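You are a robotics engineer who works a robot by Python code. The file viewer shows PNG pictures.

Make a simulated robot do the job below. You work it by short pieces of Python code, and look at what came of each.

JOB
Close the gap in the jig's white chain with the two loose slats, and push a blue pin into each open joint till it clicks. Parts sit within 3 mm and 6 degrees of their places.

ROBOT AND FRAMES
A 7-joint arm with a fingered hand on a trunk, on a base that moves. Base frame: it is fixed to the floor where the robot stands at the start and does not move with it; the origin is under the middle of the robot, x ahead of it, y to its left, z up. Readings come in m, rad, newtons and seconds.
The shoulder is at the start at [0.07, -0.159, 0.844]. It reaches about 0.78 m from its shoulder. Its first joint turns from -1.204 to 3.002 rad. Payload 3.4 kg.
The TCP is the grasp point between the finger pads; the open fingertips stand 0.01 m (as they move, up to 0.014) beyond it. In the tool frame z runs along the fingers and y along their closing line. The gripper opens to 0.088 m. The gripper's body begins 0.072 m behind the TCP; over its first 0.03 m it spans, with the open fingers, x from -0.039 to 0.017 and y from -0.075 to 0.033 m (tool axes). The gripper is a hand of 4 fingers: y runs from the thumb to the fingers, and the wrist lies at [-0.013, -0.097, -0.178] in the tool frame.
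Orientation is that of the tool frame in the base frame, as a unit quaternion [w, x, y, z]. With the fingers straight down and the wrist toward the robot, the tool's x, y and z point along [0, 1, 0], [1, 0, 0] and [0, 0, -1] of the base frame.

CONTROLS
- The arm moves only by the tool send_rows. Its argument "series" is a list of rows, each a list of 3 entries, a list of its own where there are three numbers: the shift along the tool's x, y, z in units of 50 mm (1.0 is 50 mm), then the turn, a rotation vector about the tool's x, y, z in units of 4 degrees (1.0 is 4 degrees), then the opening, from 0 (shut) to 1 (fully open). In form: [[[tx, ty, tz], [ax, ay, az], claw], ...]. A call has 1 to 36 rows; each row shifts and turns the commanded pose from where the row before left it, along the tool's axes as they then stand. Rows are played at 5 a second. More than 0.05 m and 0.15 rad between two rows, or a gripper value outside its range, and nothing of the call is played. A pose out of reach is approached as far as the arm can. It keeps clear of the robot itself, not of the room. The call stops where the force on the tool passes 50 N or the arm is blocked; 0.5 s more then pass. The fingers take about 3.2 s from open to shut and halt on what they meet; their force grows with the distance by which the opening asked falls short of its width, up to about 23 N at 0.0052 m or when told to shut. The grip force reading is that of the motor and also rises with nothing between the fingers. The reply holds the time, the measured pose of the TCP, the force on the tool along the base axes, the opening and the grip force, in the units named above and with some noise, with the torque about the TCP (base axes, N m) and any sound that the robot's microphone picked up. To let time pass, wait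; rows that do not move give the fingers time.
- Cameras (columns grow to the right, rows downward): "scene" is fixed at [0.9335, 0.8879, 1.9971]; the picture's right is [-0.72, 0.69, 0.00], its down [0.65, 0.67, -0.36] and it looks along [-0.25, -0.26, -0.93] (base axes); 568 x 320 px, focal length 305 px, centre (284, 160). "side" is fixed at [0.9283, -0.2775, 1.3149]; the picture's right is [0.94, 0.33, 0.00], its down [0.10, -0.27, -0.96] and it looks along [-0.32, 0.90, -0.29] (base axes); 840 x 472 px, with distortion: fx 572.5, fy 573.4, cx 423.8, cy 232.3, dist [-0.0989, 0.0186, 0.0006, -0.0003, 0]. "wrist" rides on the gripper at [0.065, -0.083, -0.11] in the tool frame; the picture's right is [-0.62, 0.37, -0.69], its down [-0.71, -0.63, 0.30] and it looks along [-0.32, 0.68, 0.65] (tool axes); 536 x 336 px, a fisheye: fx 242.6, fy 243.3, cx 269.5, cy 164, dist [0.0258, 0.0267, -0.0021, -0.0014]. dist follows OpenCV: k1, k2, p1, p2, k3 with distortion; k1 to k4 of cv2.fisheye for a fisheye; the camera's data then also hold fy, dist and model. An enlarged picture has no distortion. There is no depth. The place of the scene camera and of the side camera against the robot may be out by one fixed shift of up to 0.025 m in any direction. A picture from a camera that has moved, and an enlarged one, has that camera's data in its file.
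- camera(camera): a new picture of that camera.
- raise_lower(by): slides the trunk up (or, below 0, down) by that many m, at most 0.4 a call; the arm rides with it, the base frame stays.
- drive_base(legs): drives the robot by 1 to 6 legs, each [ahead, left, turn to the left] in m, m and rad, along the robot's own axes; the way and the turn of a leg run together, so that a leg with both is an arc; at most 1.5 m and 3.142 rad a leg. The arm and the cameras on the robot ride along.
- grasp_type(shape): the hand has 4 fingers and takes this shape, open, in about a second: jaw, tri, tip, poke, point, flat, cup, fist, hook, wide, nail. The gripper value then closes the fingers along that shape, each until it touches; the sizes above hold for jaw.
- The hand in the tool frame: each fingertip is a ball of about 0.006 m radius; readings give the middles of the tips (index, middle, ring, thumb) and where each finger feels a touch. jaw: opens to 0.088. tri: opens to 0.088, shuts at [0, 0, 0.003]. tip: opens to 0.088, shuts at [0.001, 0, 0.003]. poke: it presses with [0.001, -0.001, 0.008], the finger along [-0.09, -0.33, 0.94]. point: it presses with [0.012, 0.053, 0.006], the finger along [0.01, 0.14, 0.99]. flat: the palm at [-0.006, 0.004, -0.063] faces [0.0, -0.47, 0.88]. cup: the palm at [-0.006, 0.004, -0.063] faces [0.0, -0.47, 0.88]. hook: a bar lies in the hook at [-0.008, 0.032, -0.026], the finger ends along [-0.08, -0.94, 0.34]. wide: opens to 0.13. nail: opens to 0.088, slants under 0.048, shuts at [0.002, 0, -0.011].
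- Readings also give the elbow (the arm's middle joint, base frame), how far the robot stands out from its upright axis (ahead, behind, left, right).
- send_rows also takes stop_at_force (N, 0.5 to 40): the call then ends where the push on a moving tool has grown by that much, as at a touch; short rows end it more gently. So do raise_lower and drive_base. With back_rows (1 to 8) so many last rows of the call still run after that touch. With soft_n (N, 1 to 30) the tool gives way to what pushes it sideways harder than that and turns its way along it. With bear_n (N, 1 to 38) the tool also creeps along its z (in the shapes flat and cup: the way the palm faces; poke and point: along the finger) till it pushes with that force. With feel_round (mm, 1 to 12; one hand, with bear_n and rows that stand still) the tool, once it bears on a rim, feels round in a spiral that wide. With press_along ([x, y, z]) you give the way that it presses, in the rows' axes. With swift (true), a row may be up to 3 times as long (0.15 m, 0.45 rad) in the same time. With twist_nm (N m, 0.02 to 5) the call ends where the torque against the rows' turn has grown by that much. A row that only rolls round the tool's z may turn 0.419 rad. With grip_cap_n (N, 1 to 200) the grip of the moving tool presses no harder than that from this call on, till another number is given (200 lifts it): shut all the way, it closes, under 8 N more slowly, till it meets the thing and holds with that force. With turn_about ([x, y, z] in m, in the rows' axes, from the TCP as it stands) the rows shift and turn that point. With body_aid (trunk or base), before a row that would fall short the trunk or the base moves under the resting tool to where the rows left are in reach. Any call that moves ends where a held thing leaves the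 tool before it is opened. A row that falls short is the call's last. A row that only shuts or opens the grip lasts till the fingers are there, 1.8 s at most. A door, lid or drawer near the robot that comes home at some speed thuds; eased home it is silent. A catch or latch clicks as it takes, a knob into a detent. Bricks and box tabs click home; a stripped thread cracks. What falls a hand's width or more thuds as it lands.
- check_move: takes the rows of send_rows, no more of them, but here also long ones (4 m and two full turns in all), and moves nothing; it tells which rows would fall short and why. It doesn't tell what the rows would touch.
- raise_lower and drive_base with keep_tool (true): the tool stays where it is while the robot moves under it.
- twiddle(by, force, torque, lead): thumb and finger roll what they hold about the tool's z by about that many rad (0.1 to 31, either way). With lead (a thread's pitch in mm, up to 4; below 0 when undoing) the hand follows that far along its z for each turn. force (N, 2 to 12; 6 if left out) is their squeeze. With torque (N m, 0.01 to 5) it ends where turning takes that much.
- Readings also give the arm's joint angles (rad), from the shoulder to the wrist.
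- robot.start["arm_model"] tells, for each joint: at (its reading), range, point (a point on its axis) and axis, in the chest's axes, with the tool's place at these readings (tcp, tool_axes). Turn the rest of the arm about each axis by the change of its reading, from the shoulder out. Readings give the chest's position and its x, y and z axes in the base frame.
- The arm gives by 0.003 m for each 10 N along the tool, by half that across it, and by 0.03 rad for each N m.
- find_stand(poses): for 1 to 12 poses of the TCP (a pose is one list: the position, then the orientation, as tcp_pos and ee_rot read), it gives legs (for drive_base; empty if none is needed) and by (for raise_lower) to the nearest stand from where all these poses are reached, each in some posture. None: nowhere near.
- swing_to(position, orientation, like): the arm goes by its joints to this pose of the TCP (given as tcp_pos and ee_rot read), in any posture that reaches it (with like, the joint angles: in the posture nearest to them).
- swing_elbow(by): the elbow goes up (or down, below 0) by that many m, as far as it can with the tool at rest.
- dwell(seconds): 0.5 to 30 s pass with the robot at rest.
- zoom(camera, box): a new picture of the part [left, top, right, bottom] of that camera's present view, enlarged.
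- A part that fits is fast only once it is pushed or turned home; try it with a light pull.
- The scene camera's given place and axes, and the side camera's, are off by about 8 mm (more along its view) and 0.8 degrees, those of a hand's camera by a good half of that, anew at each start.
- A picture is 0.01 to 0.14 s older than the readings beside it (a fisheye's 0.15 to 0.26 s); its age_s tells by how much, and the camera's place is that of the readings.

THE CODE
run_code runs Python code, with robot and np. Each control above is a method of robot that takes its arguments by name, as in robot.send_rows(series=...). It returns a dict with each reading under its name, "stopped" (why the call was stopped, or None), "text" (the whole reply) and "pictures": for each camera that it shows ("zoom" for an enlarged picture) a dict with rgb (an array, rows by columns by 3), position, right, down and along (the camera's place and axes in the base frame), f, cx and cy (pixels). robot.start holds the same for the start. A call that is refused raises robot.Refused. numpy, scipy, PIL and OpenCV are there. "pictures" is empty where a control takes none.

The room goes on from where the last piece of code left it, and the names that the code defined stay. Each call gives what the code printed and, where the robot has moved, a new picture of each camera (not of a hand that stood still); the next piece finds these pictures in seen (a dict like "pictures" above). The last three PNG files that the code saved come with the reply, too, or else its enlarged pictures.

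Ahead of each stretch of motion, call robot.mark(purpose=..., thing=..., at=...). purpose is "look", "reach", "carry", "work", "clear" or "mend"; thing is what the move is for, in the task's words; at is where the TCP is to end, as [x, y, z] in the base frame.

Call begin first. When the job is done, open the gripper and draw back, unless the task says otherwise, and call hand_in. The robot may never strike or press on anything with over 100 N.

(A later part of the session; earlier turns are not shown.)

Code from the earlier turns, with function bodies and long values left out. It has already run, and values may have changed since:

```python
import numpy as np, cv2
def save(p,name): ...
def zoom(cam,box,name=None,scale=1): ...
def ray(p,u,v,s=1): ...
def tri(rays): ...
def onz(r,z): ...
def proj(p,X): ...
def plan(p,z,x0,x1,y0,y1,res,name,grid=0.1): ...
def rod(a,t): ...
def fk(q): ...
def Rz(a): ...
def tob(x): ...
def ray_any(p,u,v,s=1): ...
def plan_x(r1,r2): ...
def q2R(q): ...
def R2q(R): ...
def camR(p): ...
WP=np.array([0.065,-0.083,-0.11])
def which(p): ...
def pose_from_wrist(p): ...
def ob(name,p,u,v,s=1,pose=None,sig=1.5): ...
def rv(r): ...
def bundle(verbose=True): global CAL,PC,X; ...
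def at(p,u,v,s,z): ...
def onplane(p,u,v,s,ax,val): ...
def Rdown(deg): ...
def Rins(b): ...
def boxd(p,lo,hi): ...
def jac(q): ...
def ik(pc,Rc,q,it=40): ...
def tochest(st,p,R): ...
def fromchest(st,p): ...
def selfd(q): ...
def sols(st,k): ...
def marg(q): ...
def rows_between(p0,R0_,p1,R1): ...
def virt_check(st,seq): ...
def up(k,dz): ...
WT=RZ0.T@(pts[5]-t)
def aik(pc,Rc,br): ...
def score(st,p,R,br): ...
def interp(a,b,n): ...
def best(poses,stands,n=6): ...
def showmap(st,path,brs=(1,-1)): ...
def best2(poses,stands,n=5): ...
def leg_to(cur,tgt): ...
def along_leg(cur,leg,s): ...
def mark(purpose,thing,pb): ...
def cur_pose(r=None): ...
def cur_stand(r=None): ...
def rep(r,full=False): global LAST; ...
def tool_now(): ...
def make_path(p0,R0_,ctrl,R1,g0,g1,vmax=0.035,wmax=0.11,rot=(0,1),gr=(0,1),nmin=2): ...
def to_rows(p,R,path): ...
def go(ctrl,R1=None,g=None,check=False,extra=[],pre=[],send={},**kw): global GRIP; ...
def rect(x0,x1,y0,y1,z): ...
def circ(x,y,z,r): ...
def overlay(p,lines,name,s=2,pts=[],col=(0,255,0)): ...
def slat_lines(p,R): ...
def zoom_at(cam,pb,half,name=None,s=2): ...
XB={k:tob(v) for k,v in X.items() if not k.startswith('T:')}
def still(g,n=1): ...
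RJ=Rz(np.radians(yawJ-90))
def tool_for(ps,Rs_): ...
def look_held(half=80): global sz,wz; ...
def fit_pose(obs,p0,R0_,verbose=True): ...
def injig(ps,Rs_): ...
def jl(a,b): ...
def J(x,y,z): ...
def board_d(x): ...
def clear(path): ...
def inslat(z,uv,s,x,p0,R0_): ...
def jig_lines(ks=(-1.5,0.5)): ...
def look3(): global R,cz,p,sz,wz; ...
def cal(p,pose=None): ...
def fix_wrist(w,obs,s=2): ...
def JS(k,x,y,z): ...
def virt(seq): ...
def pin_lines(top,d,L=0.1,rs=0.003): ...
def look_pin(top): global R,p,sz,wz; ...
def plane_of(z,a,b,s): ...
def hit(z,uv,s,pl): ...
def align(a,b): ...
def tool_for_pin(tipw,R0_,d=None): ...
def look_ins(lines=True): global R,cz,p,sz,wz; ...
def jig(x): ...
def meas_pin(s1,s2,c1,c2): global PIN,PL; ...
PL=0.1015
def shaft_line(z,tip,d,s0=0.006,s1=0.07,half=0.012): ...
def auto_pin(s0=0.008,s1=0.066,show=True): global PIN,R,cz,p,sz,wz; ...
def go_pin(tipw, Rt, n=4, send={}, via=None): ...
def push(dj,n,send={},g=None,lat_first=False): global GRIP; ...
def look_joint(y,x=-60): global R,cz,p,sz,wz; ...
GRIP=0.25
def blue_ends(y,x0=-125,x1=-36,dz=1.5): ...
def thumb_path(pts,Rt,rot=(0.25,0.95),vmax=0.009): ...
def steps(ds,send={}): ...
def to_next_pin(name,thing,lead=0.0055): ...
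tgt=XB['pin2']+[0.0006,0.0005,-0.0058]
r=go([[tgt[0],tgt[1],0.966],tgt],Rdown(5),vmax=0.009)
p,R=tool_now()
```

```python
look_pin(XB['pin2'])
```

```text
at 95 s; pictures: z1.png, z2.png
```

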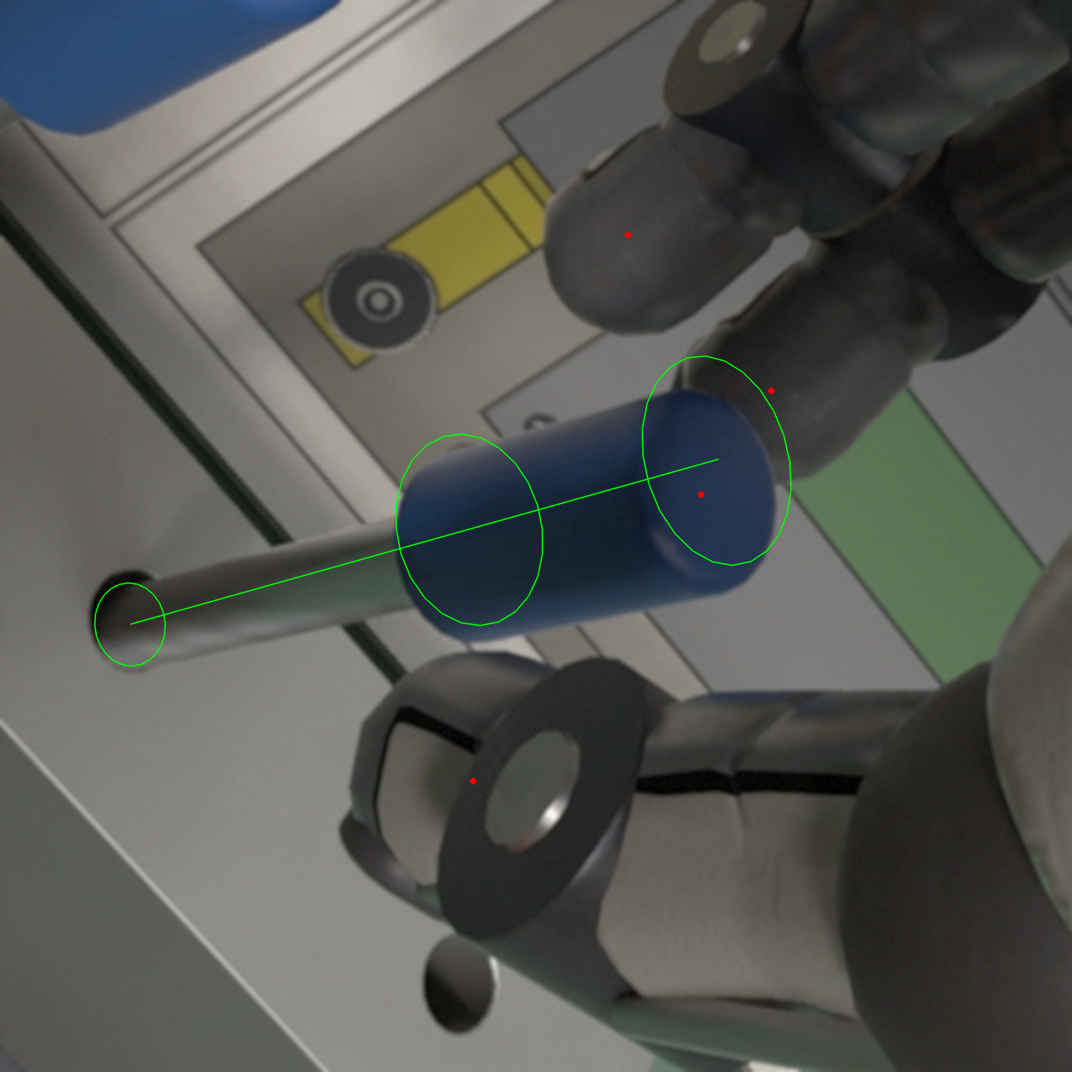

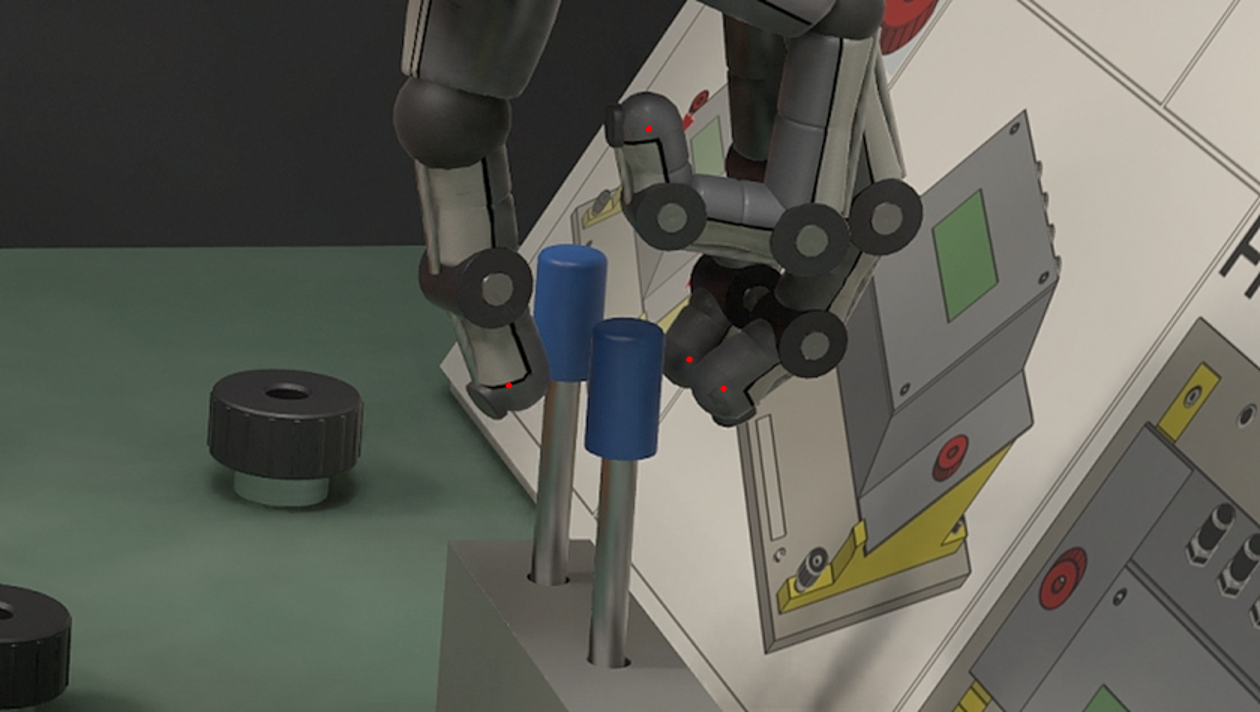

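```python
r=rep(robot.send_rows(series=still(0,2),grip_cap_n=6));GRIP=0
look_pin(XB['pin2'])
```

```text
t 96.7 stopped None p [1.0907 0.4468 0.9511] F [-0.4 -1.   0.7] T [-0.02 -0.02 -0.04] w 0.003 g 3.8
  y [ 0.9963  0.0857 -0.0034] z [-0.0032 -0.0024 -1.    ] q [2.377, 1.312, 0.525, 1.319, 1.175, 1.178, -1.773] elb [0.88 0.16 1.18] st [ 0.432  0.097 79.137  1.136]
  tips [[0.0068, 0.0076, 0.0038], [-0.0075, 0.0079, 0.004], [-0.021, -0.0054, -0.0505], [0.0006, -0.0092, 0.003]] {'mean force': [0.15, 0.03, 0.08], 'touch': [[0.004, 0.0054, 0.004], [-0.0045, 0.0052, 0.0056], None, [0.0001, -0.0049, 0.0026]], "joints allow a turn about the tool's z of": [1.047, -0.873]}
at 97 s; pictures: scene, wrist, side, z1.png, z2.png
```

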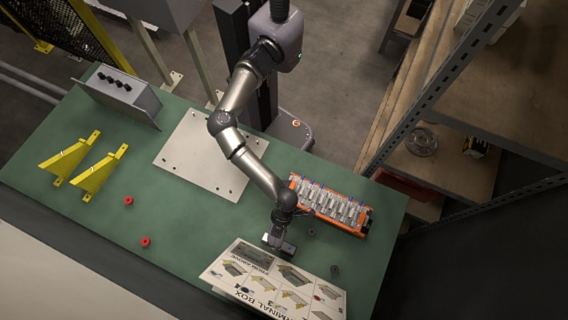

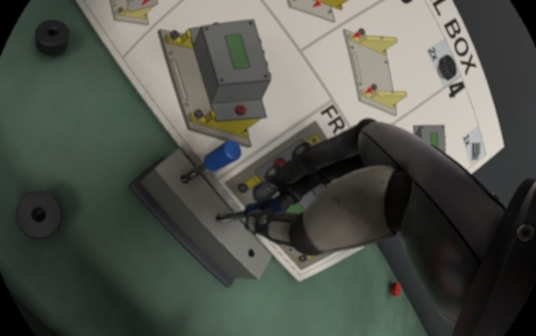

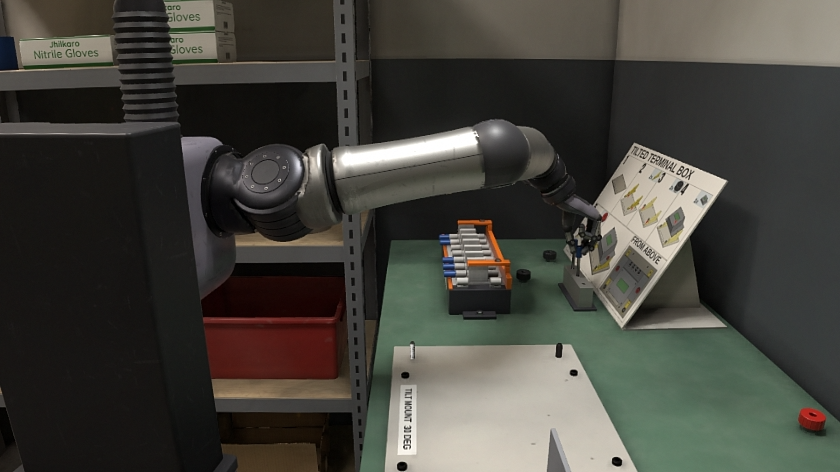

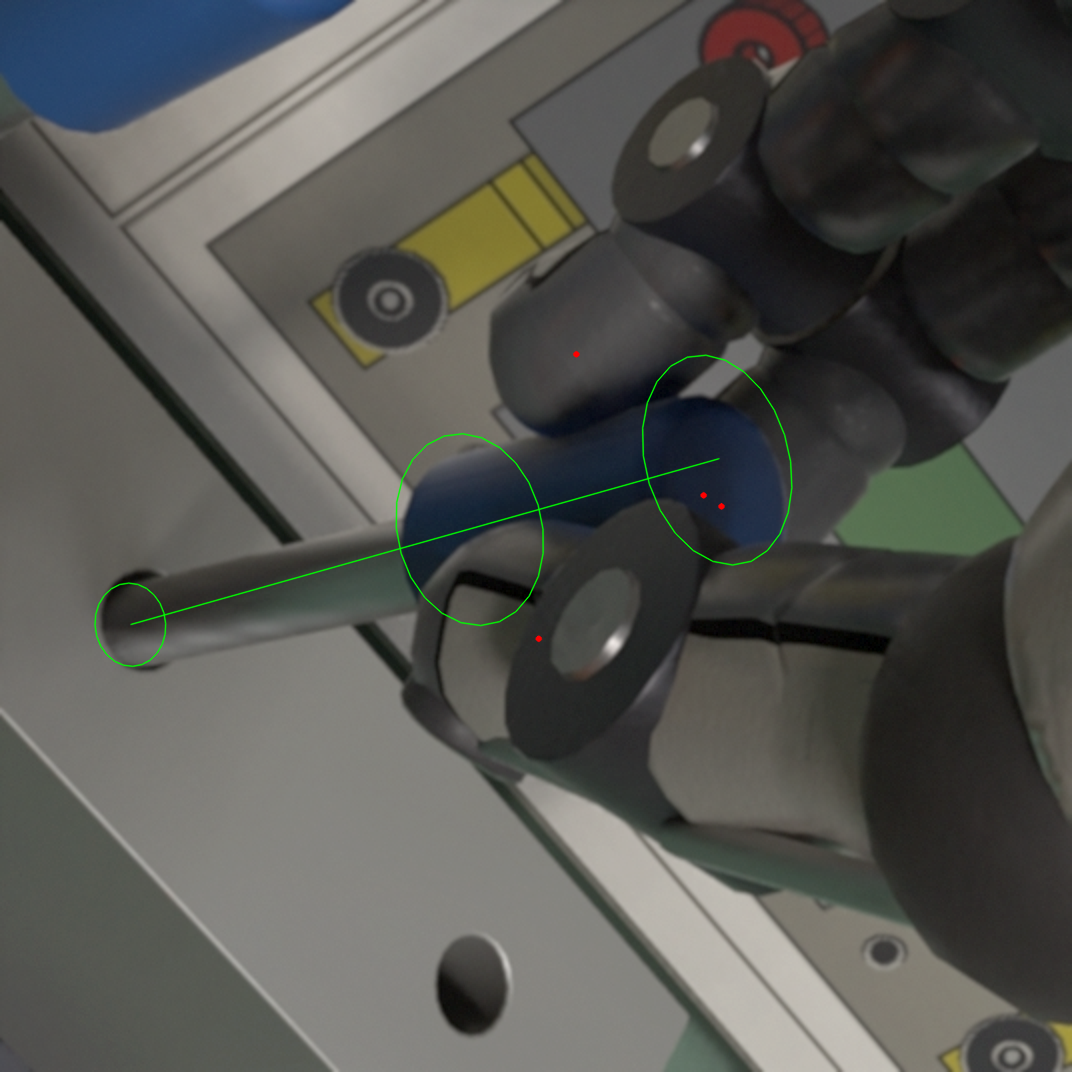

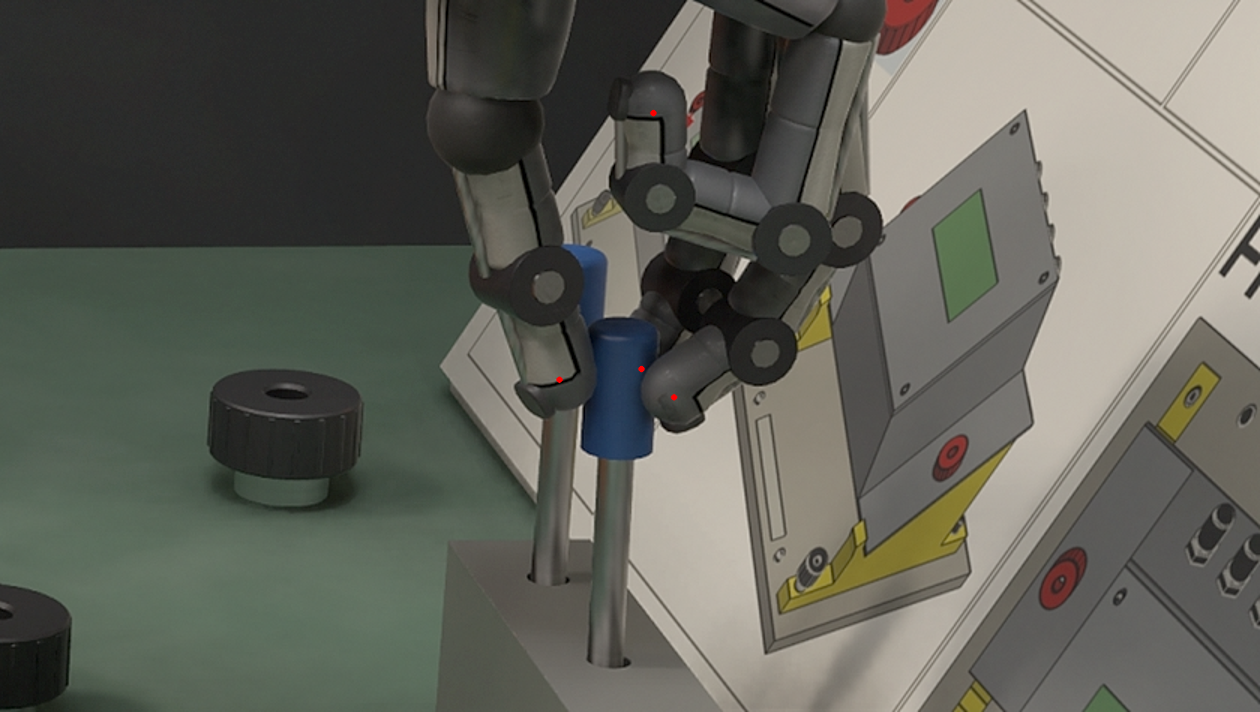

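```python
mark('carry','second blue pin',J(-152,1.3,11))
r=go([p+[0.002,0.001,0.03],p+[0.002,0.001,0.06]],R,vmax=0.015)
p,R=tool_now()
wz=zoom_at('wrist',p+R@[0,0,0.045],50);overlay(wz,[],'z1.png')
sz=zoom_at('side',p+R@[0,0,0.045],60);overlay(sz,[],'z2.png',1.5)
```

```text
t 98.8 stopped None p [1.0929 0.4487 1.0114] F [ 0.3 -0.3 -1.3] T [-0.    0.02  0.02] w 0.0022 g 5.5
  y [ 0.9963  0.0857 -0.0028] z [-0.0028  0.0004 -1.    ] q [2.492, 1.288, 0.559, 1.285, 1.206, 1.299, -1.878] elb [0.88 0.16 1.2 ] st [ 0.432  0.097 79.137  1.136]
  tips [[0.0072, 0.0073, 0.003], [-0.0068, 0.0089, 0.0042], [-0.0207, -0.0041, -0.0537], [0.0011, -0.0085, 0.0024]] {'touch': [[0.0038, 0.0051, 0.0028], [-0.0059, 0.0062, 0.0035], None, [0.0003, -0.0048, 0.0032]], "joints allow a turn about the tool's z of": [0.873, -0.873]}
  rows 7 now [1.0929 0.4499 1.0109] err mm [0.5 2.  0.2] deg [-0.07  0.08  0.1 ]
at 99 s; pictures: scene, wrist, side, z1.png, z2.png
```

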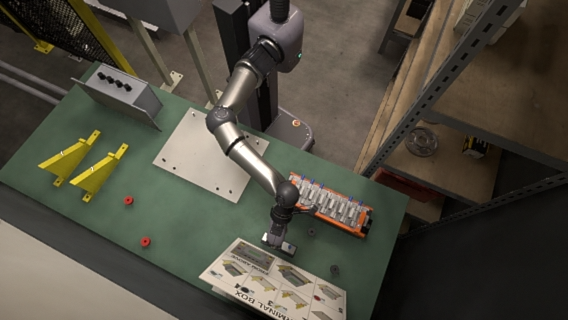

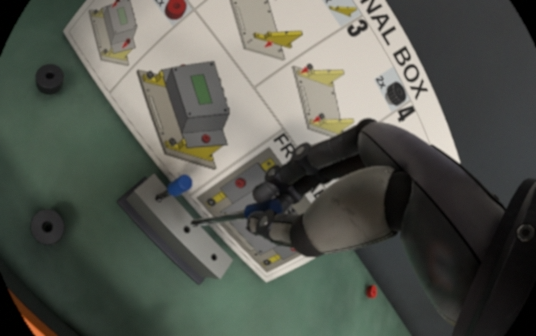

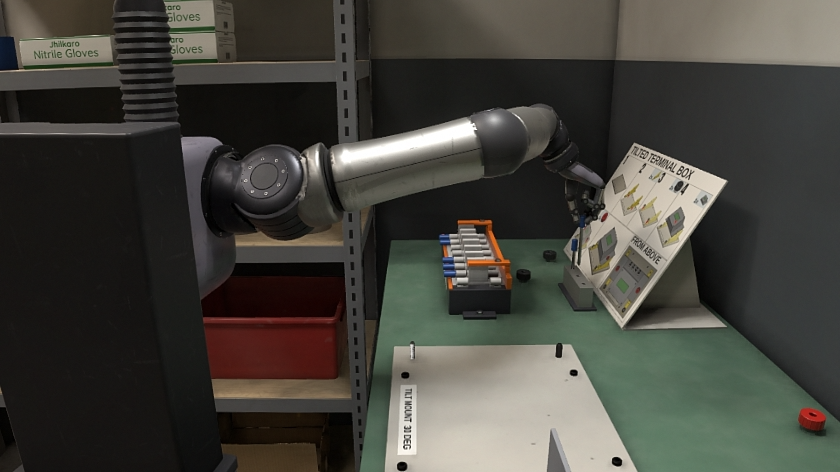

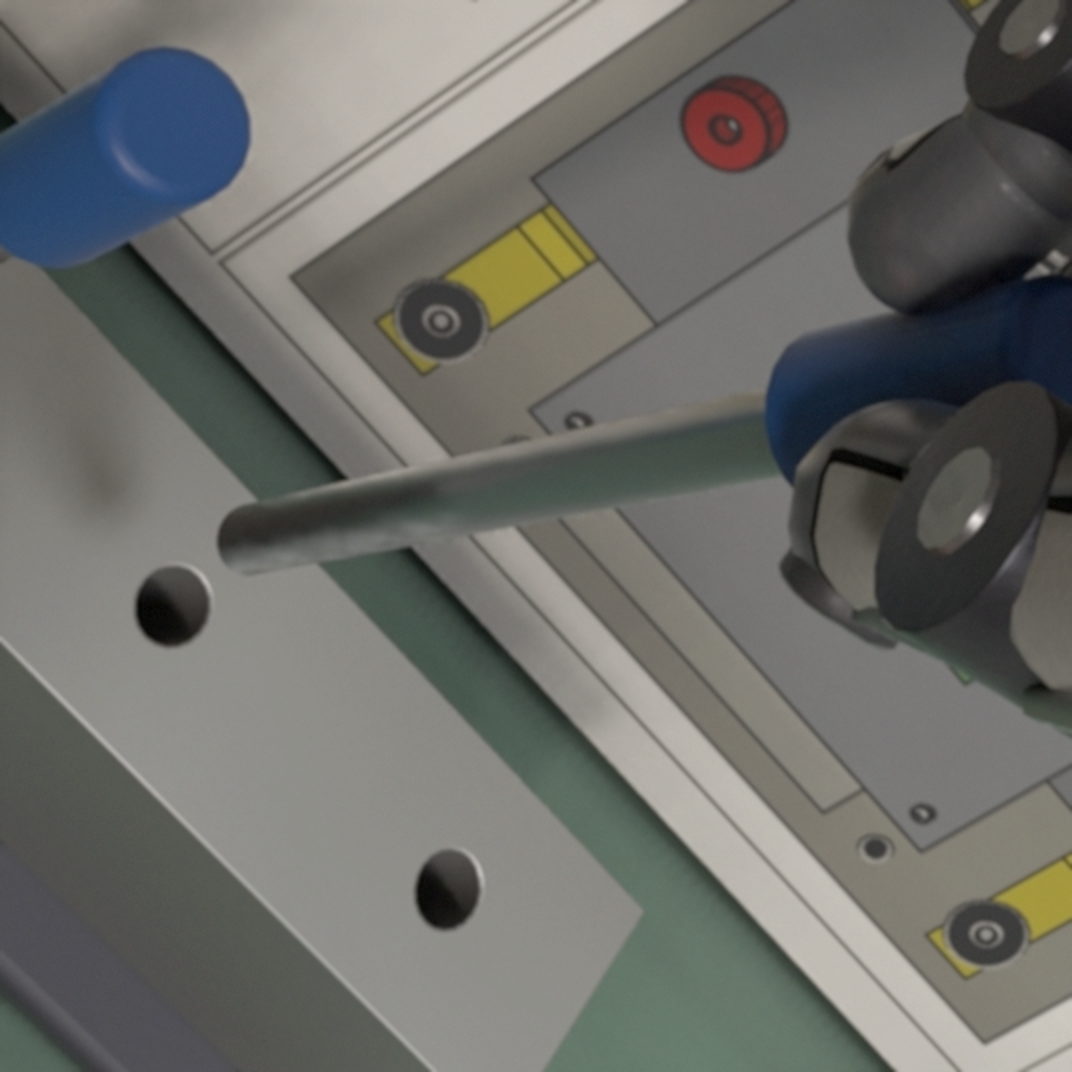

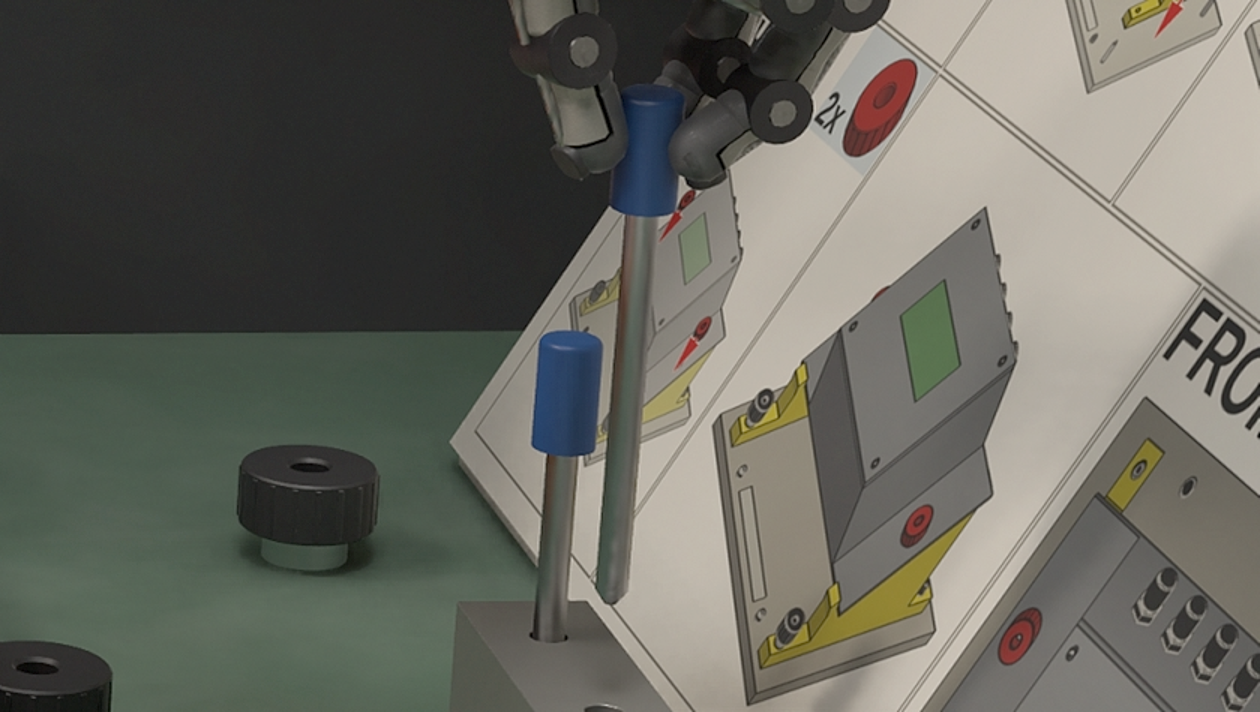

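```python
pl=plane_of(wz,(250,539),(765,440),2)
top=hit(sz,(653,94),1.5,pl);tip=hit(sz,(611,602),1.5,pl);d=(tip-top)/np.linalg.norm(tip-top)
PIN=(R.T@(top+PL*d-p),R.T@d);print(np.linalg.norm(tip-top),R.T@(top-p),PIN)
def to_joint(y,thing):
    p,R=tool_now();tgt,Rt=tool_for_pin(J(-62,y,14),Rins(36))
    ctrl=[p+[-0.04,-0.005,0.033],[0.80,tgt[1]-0.03,1.045],[tgt[0],tgt[1],0.99],tgt]
    path=make_path(p,R,ctrl,Rt,0,0,rot=(0.03,0.85),wmax=0.13,vmax=0.03)
    print('tip over jig',min(boxd(a+RR@PIN[0],[0.87,0.37,0.85],[0.955,0.71,0.947]) for a,RR,g in path).round(3),'shelf',min(boxd(a+RR@o,[-1,0.65,0],[0.65,1.2,2]) for a,RR,g in path for o in (WT,WP,np.array([-0.03,0.03,-0.07]))).round(3))
    mark('carry',thing,tgt)
    return go(ctrl,Rt,rot=(0.03,0.85),wmax=0.13,vmax=0.03)
r=to_joint(1.4,'second blue pin')
tip,d=auto_pin()
```

```text
0.10033347551782398 [-0.0021  0.0003 -0.0058] (array([0.0024, 0.0024, 0.0956]), array([0.0448, 0.0209, 0.9988]))
tip over jig 0.032 shelf 0.068
t 104.6 stopped None p [0.7361 0.5436 0.9168] F [-0.2 -0.  -0.2] T [ 0.01 -0.01 -0.02] w 0.0024 g 3.9
  y [ 0.0273  0.811  -0.5845] z [0.9988 0.0015 0.0488] q [1.95, 0.211, 0.531, 1.916, 0.89, 1.634, -2.56] elb [0.7  0.39 1.22] st [ 0.432  0.097 79.137  1.14 ]
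  tips [[0.0072, 0.0073, 0.003], [-0.0068, 0.0078, 0.0042], [-0.0211, -0.0047, -0.0527], [-0.0001, -0.0101, 0.002]] {'touch': [[0.004, 0.0037, 0.0027], [-0.0043, 0.0051, 0.0038], None, [-0.0001, -0.005, 0.0031]], "joints allow a turn about the tool's z of": [1.571, -0.349]}
  rows 26 now [0.7357 0.5432 0.9148] err mm [-1.2  0.7 -1.7] deg [ 0.06 -0.05 -0.05]
neck [-142.67    2.33   14.32] tip [-63.81   1.09  12.16] yaw,pitch [-0.9  -1.57] tool [ 3.1  1.8 95. ] ages 0.042 0.025
at 105 s; pictures: scene, wrist, side, z1.png, z2.png, z3.png
```

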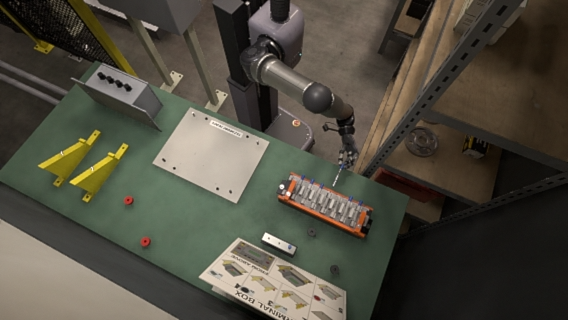

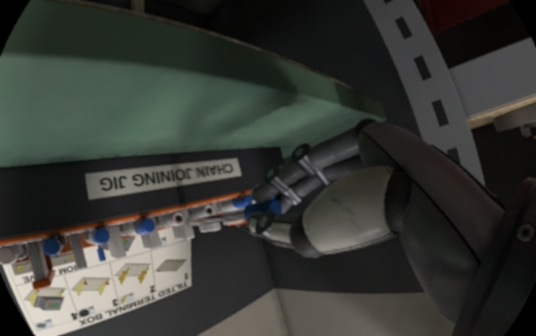

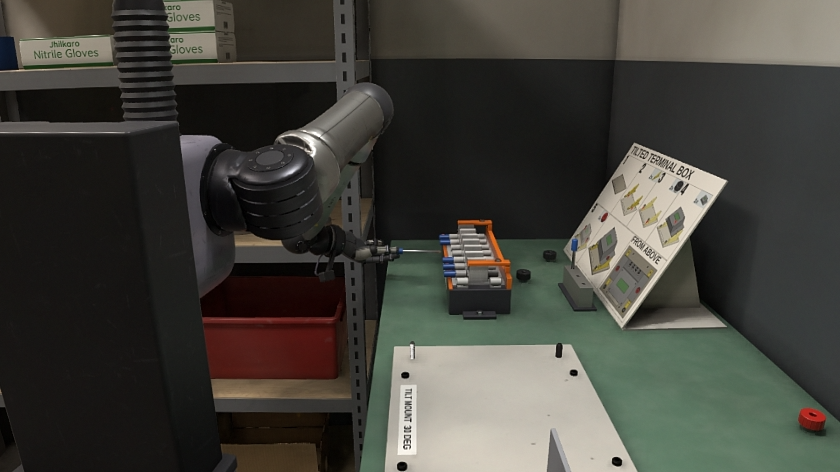

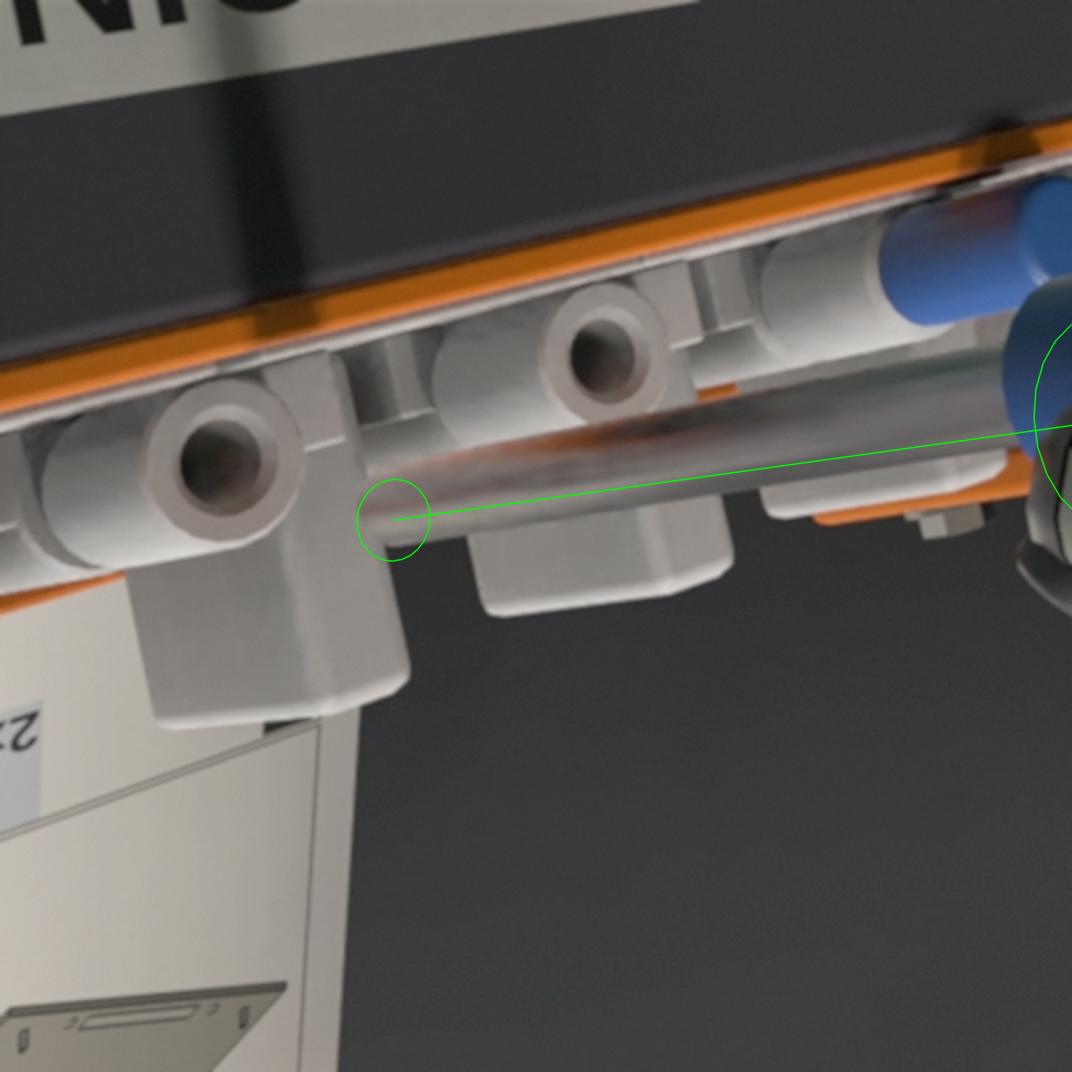

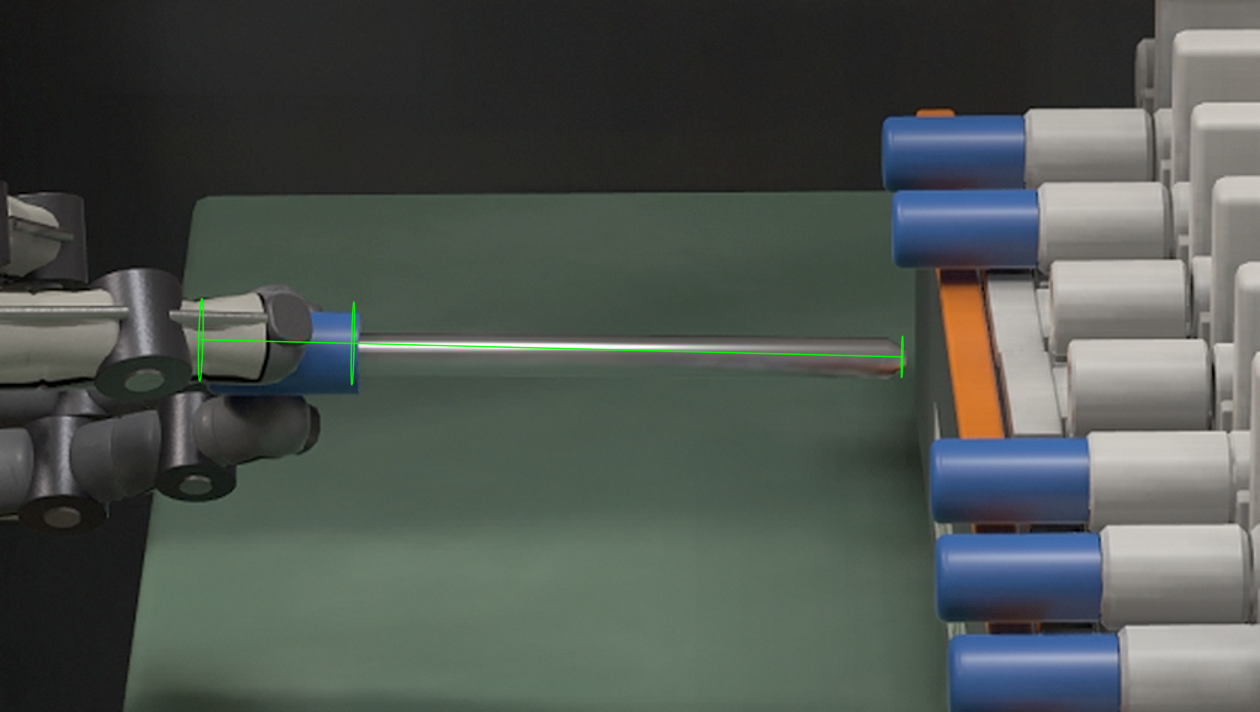

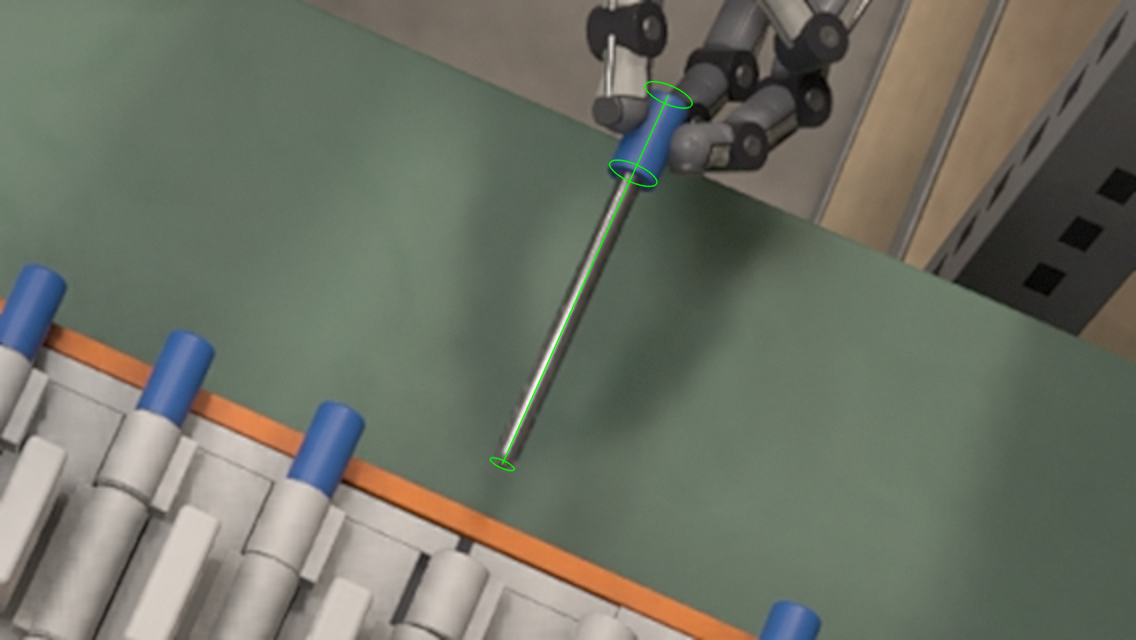

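```python
def debias(tip,d,dz=1.4):
    global PIN
    neck=tip-0.0789*d-[0,0,dz/1000];d=(tip-neck)/np.linalg.norm(tip-neck);PIN=(R.T@(tip-p),R.T@d)
debias(tip+[0.0003,0.0001,0],d)
tgt,Rt=tool_for_pin(J(-43.5,1.4,7.3),R)
mark('carry','second blue pin',tgt)
r=go_pin(J(-43.5,1.4,7.3),Rt,3)
tip,d=auto_pin(s0=0.02)
```

```text
t 105.6 stopped None p [0.7565 0.5408 0.91  ] F [ 0.1 -0.5 -0.3] T [ 0.05  0.01 -0.02] w 0.0024 g 4.4
  y [ 0.0213  0.8086 -0.588 ] z [0.9982 0.0153 0.0572] q [1.955, 0.243, 0.475, 1.932, 0.836, 1.6, -2.545] elb [0.71 0.38 1.22] st [ 0.432  0.097 79.137  1.14 ]
  tips [[0.0072, 0.0073, 0.003], [-0.0068, 0.0078, 0.0042], [-0.0211, -0.0047, -0.0527], [-0.0001, -0.0101, 0.002]] {'touch': [[0.004, 0.0043, 0.0033], [-0.0051, 0.0051, 0.0041], None, [0.0, -0.0047, 0.0034]], "joints allow a turn about the tool's z of": [1.745, -0.349]}
neck [-122.27   -0.1     8.32] tip [-43.4   -0.04   6.17] yaw,pitch [ 0.04 -1.56] tool [ 4.   4.  94.9] ages 0.026 0.042
at 106 s; pictures: scene, wrist, side, z1.png, z2.png, z3.png
```

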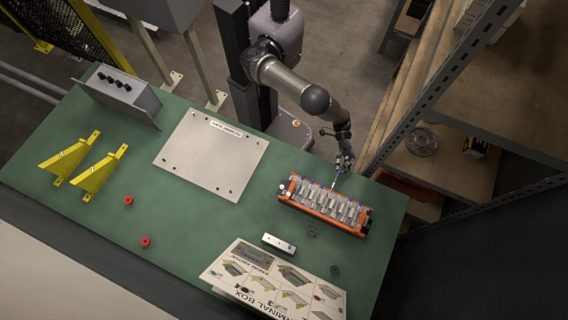

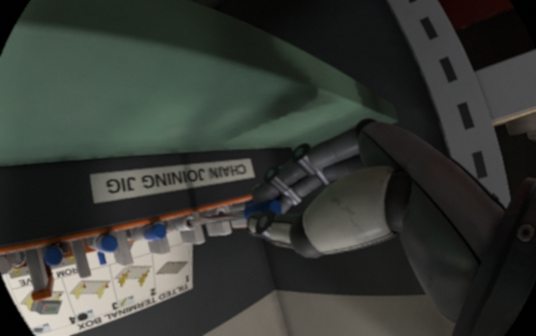

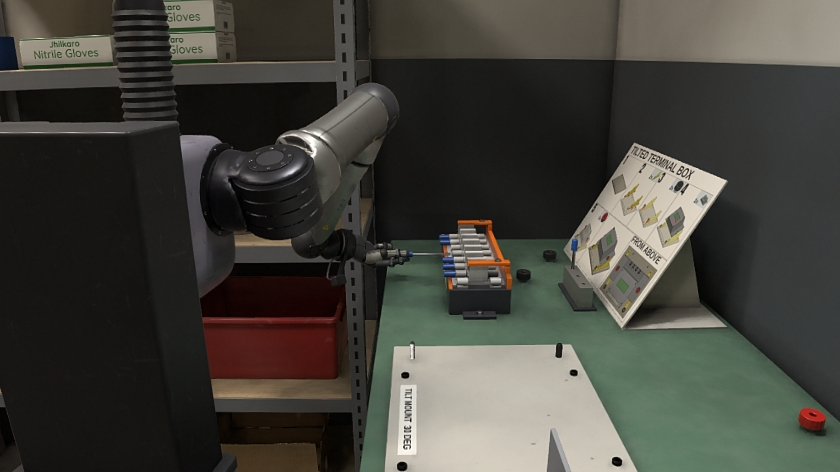

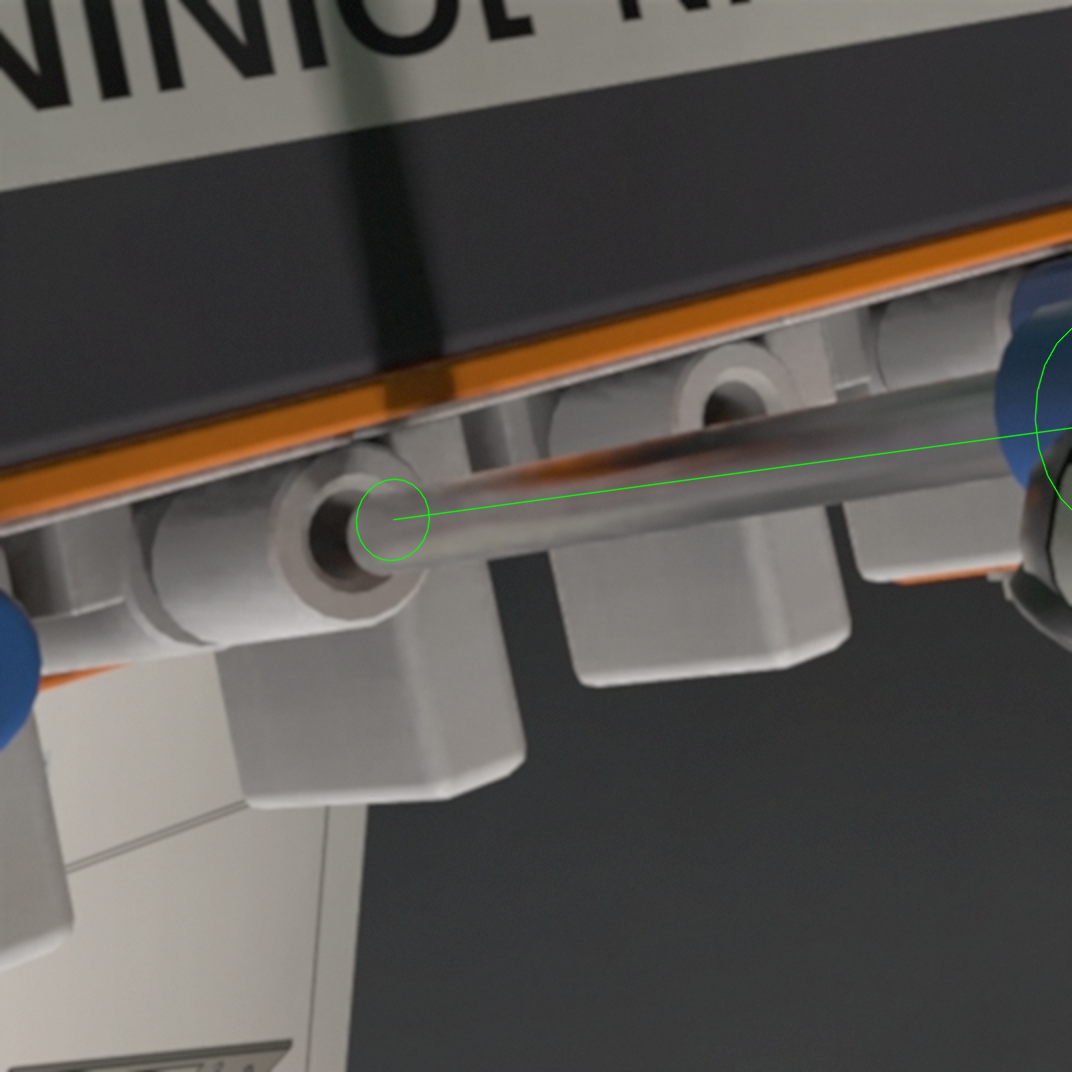

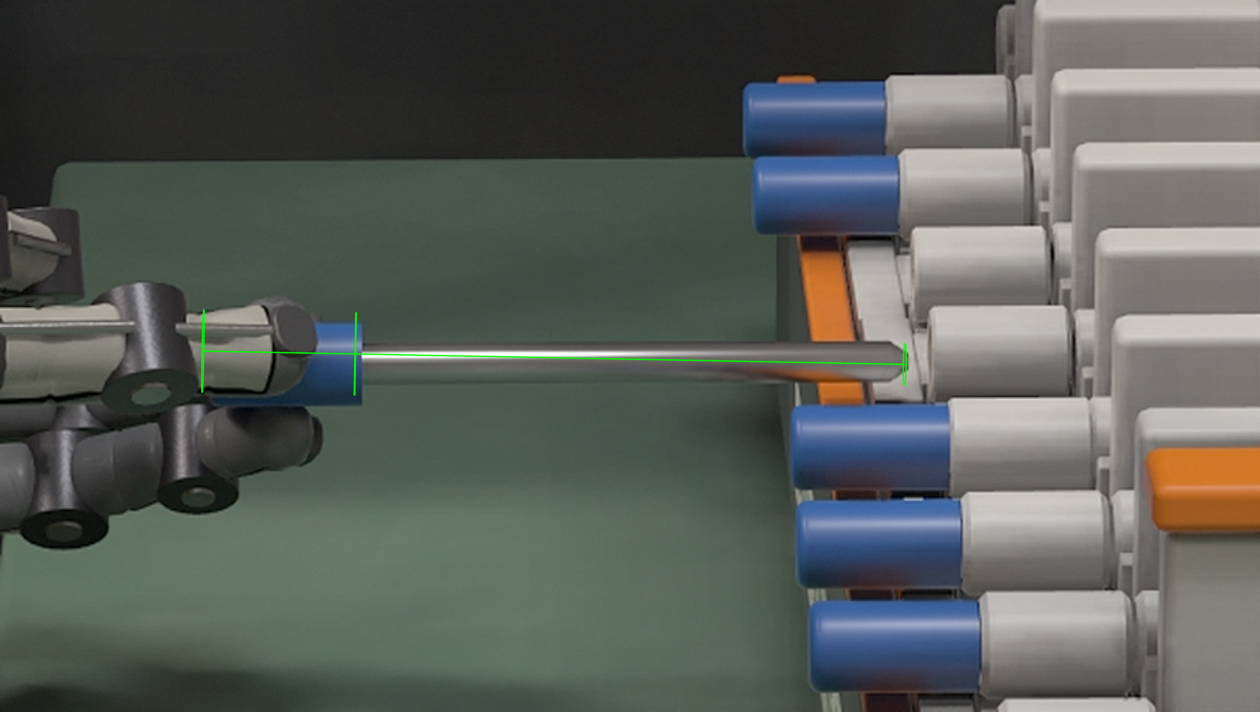

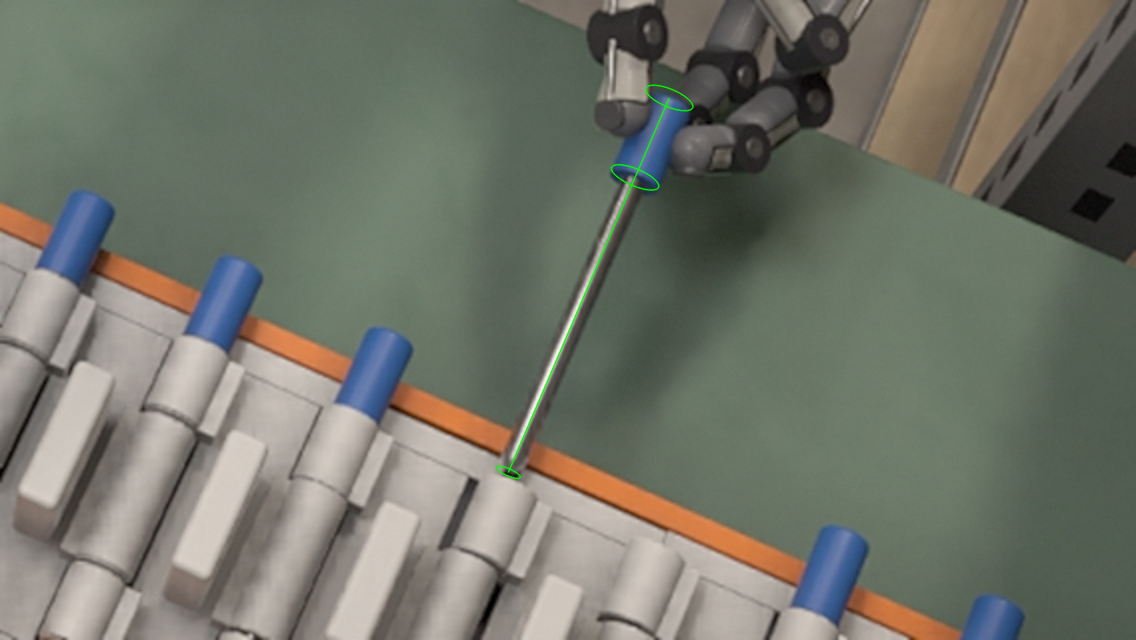

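```python
mark('work','second blue pin',p+RJ@[0.068,0,0])
r=steps([[2,0.9,0.4],[4,0,0],[4,0,0],[4,0,0]],dict(stop_at_force=3.5))
look_joint(0.2,-72)
```

```text
t 107.1 stopped None p [0.7697 0.5432 0.912 ] F [-0.   0.4 -0.5] T [-0.02  0.01  0.  ] w 0.0024 g 4.0
  y [ 0.0213  0.8086 -0.588 ] z [0.9982 0.0153 0.0572] q [1.969, 0.265, 0.447, 1.93, 0.813, 1.571, -2.55] elb [0.71 0.38 1.22] st [ 0.432  0.097 79.137  1.14 ]
  tips [[0.0072, 0.0073, 0.003], [-0.0068, 0.0078, 0.0042], [-0.0211, -0.0047, -0.0527], [-0.0001, -0.0101, 0.002]] {'touch': [[0.0035, 0.0042, 0.0027], [-0.0048, 0.0053, 0.0043], None, [-0.0006, -0.0058, 0.0036]], "joints allow a turn about the tool's z of": [1.92, -0.349]}
at 107 s; pictures: scene, wrist, side, z1.png, z2.png, z3.png
```

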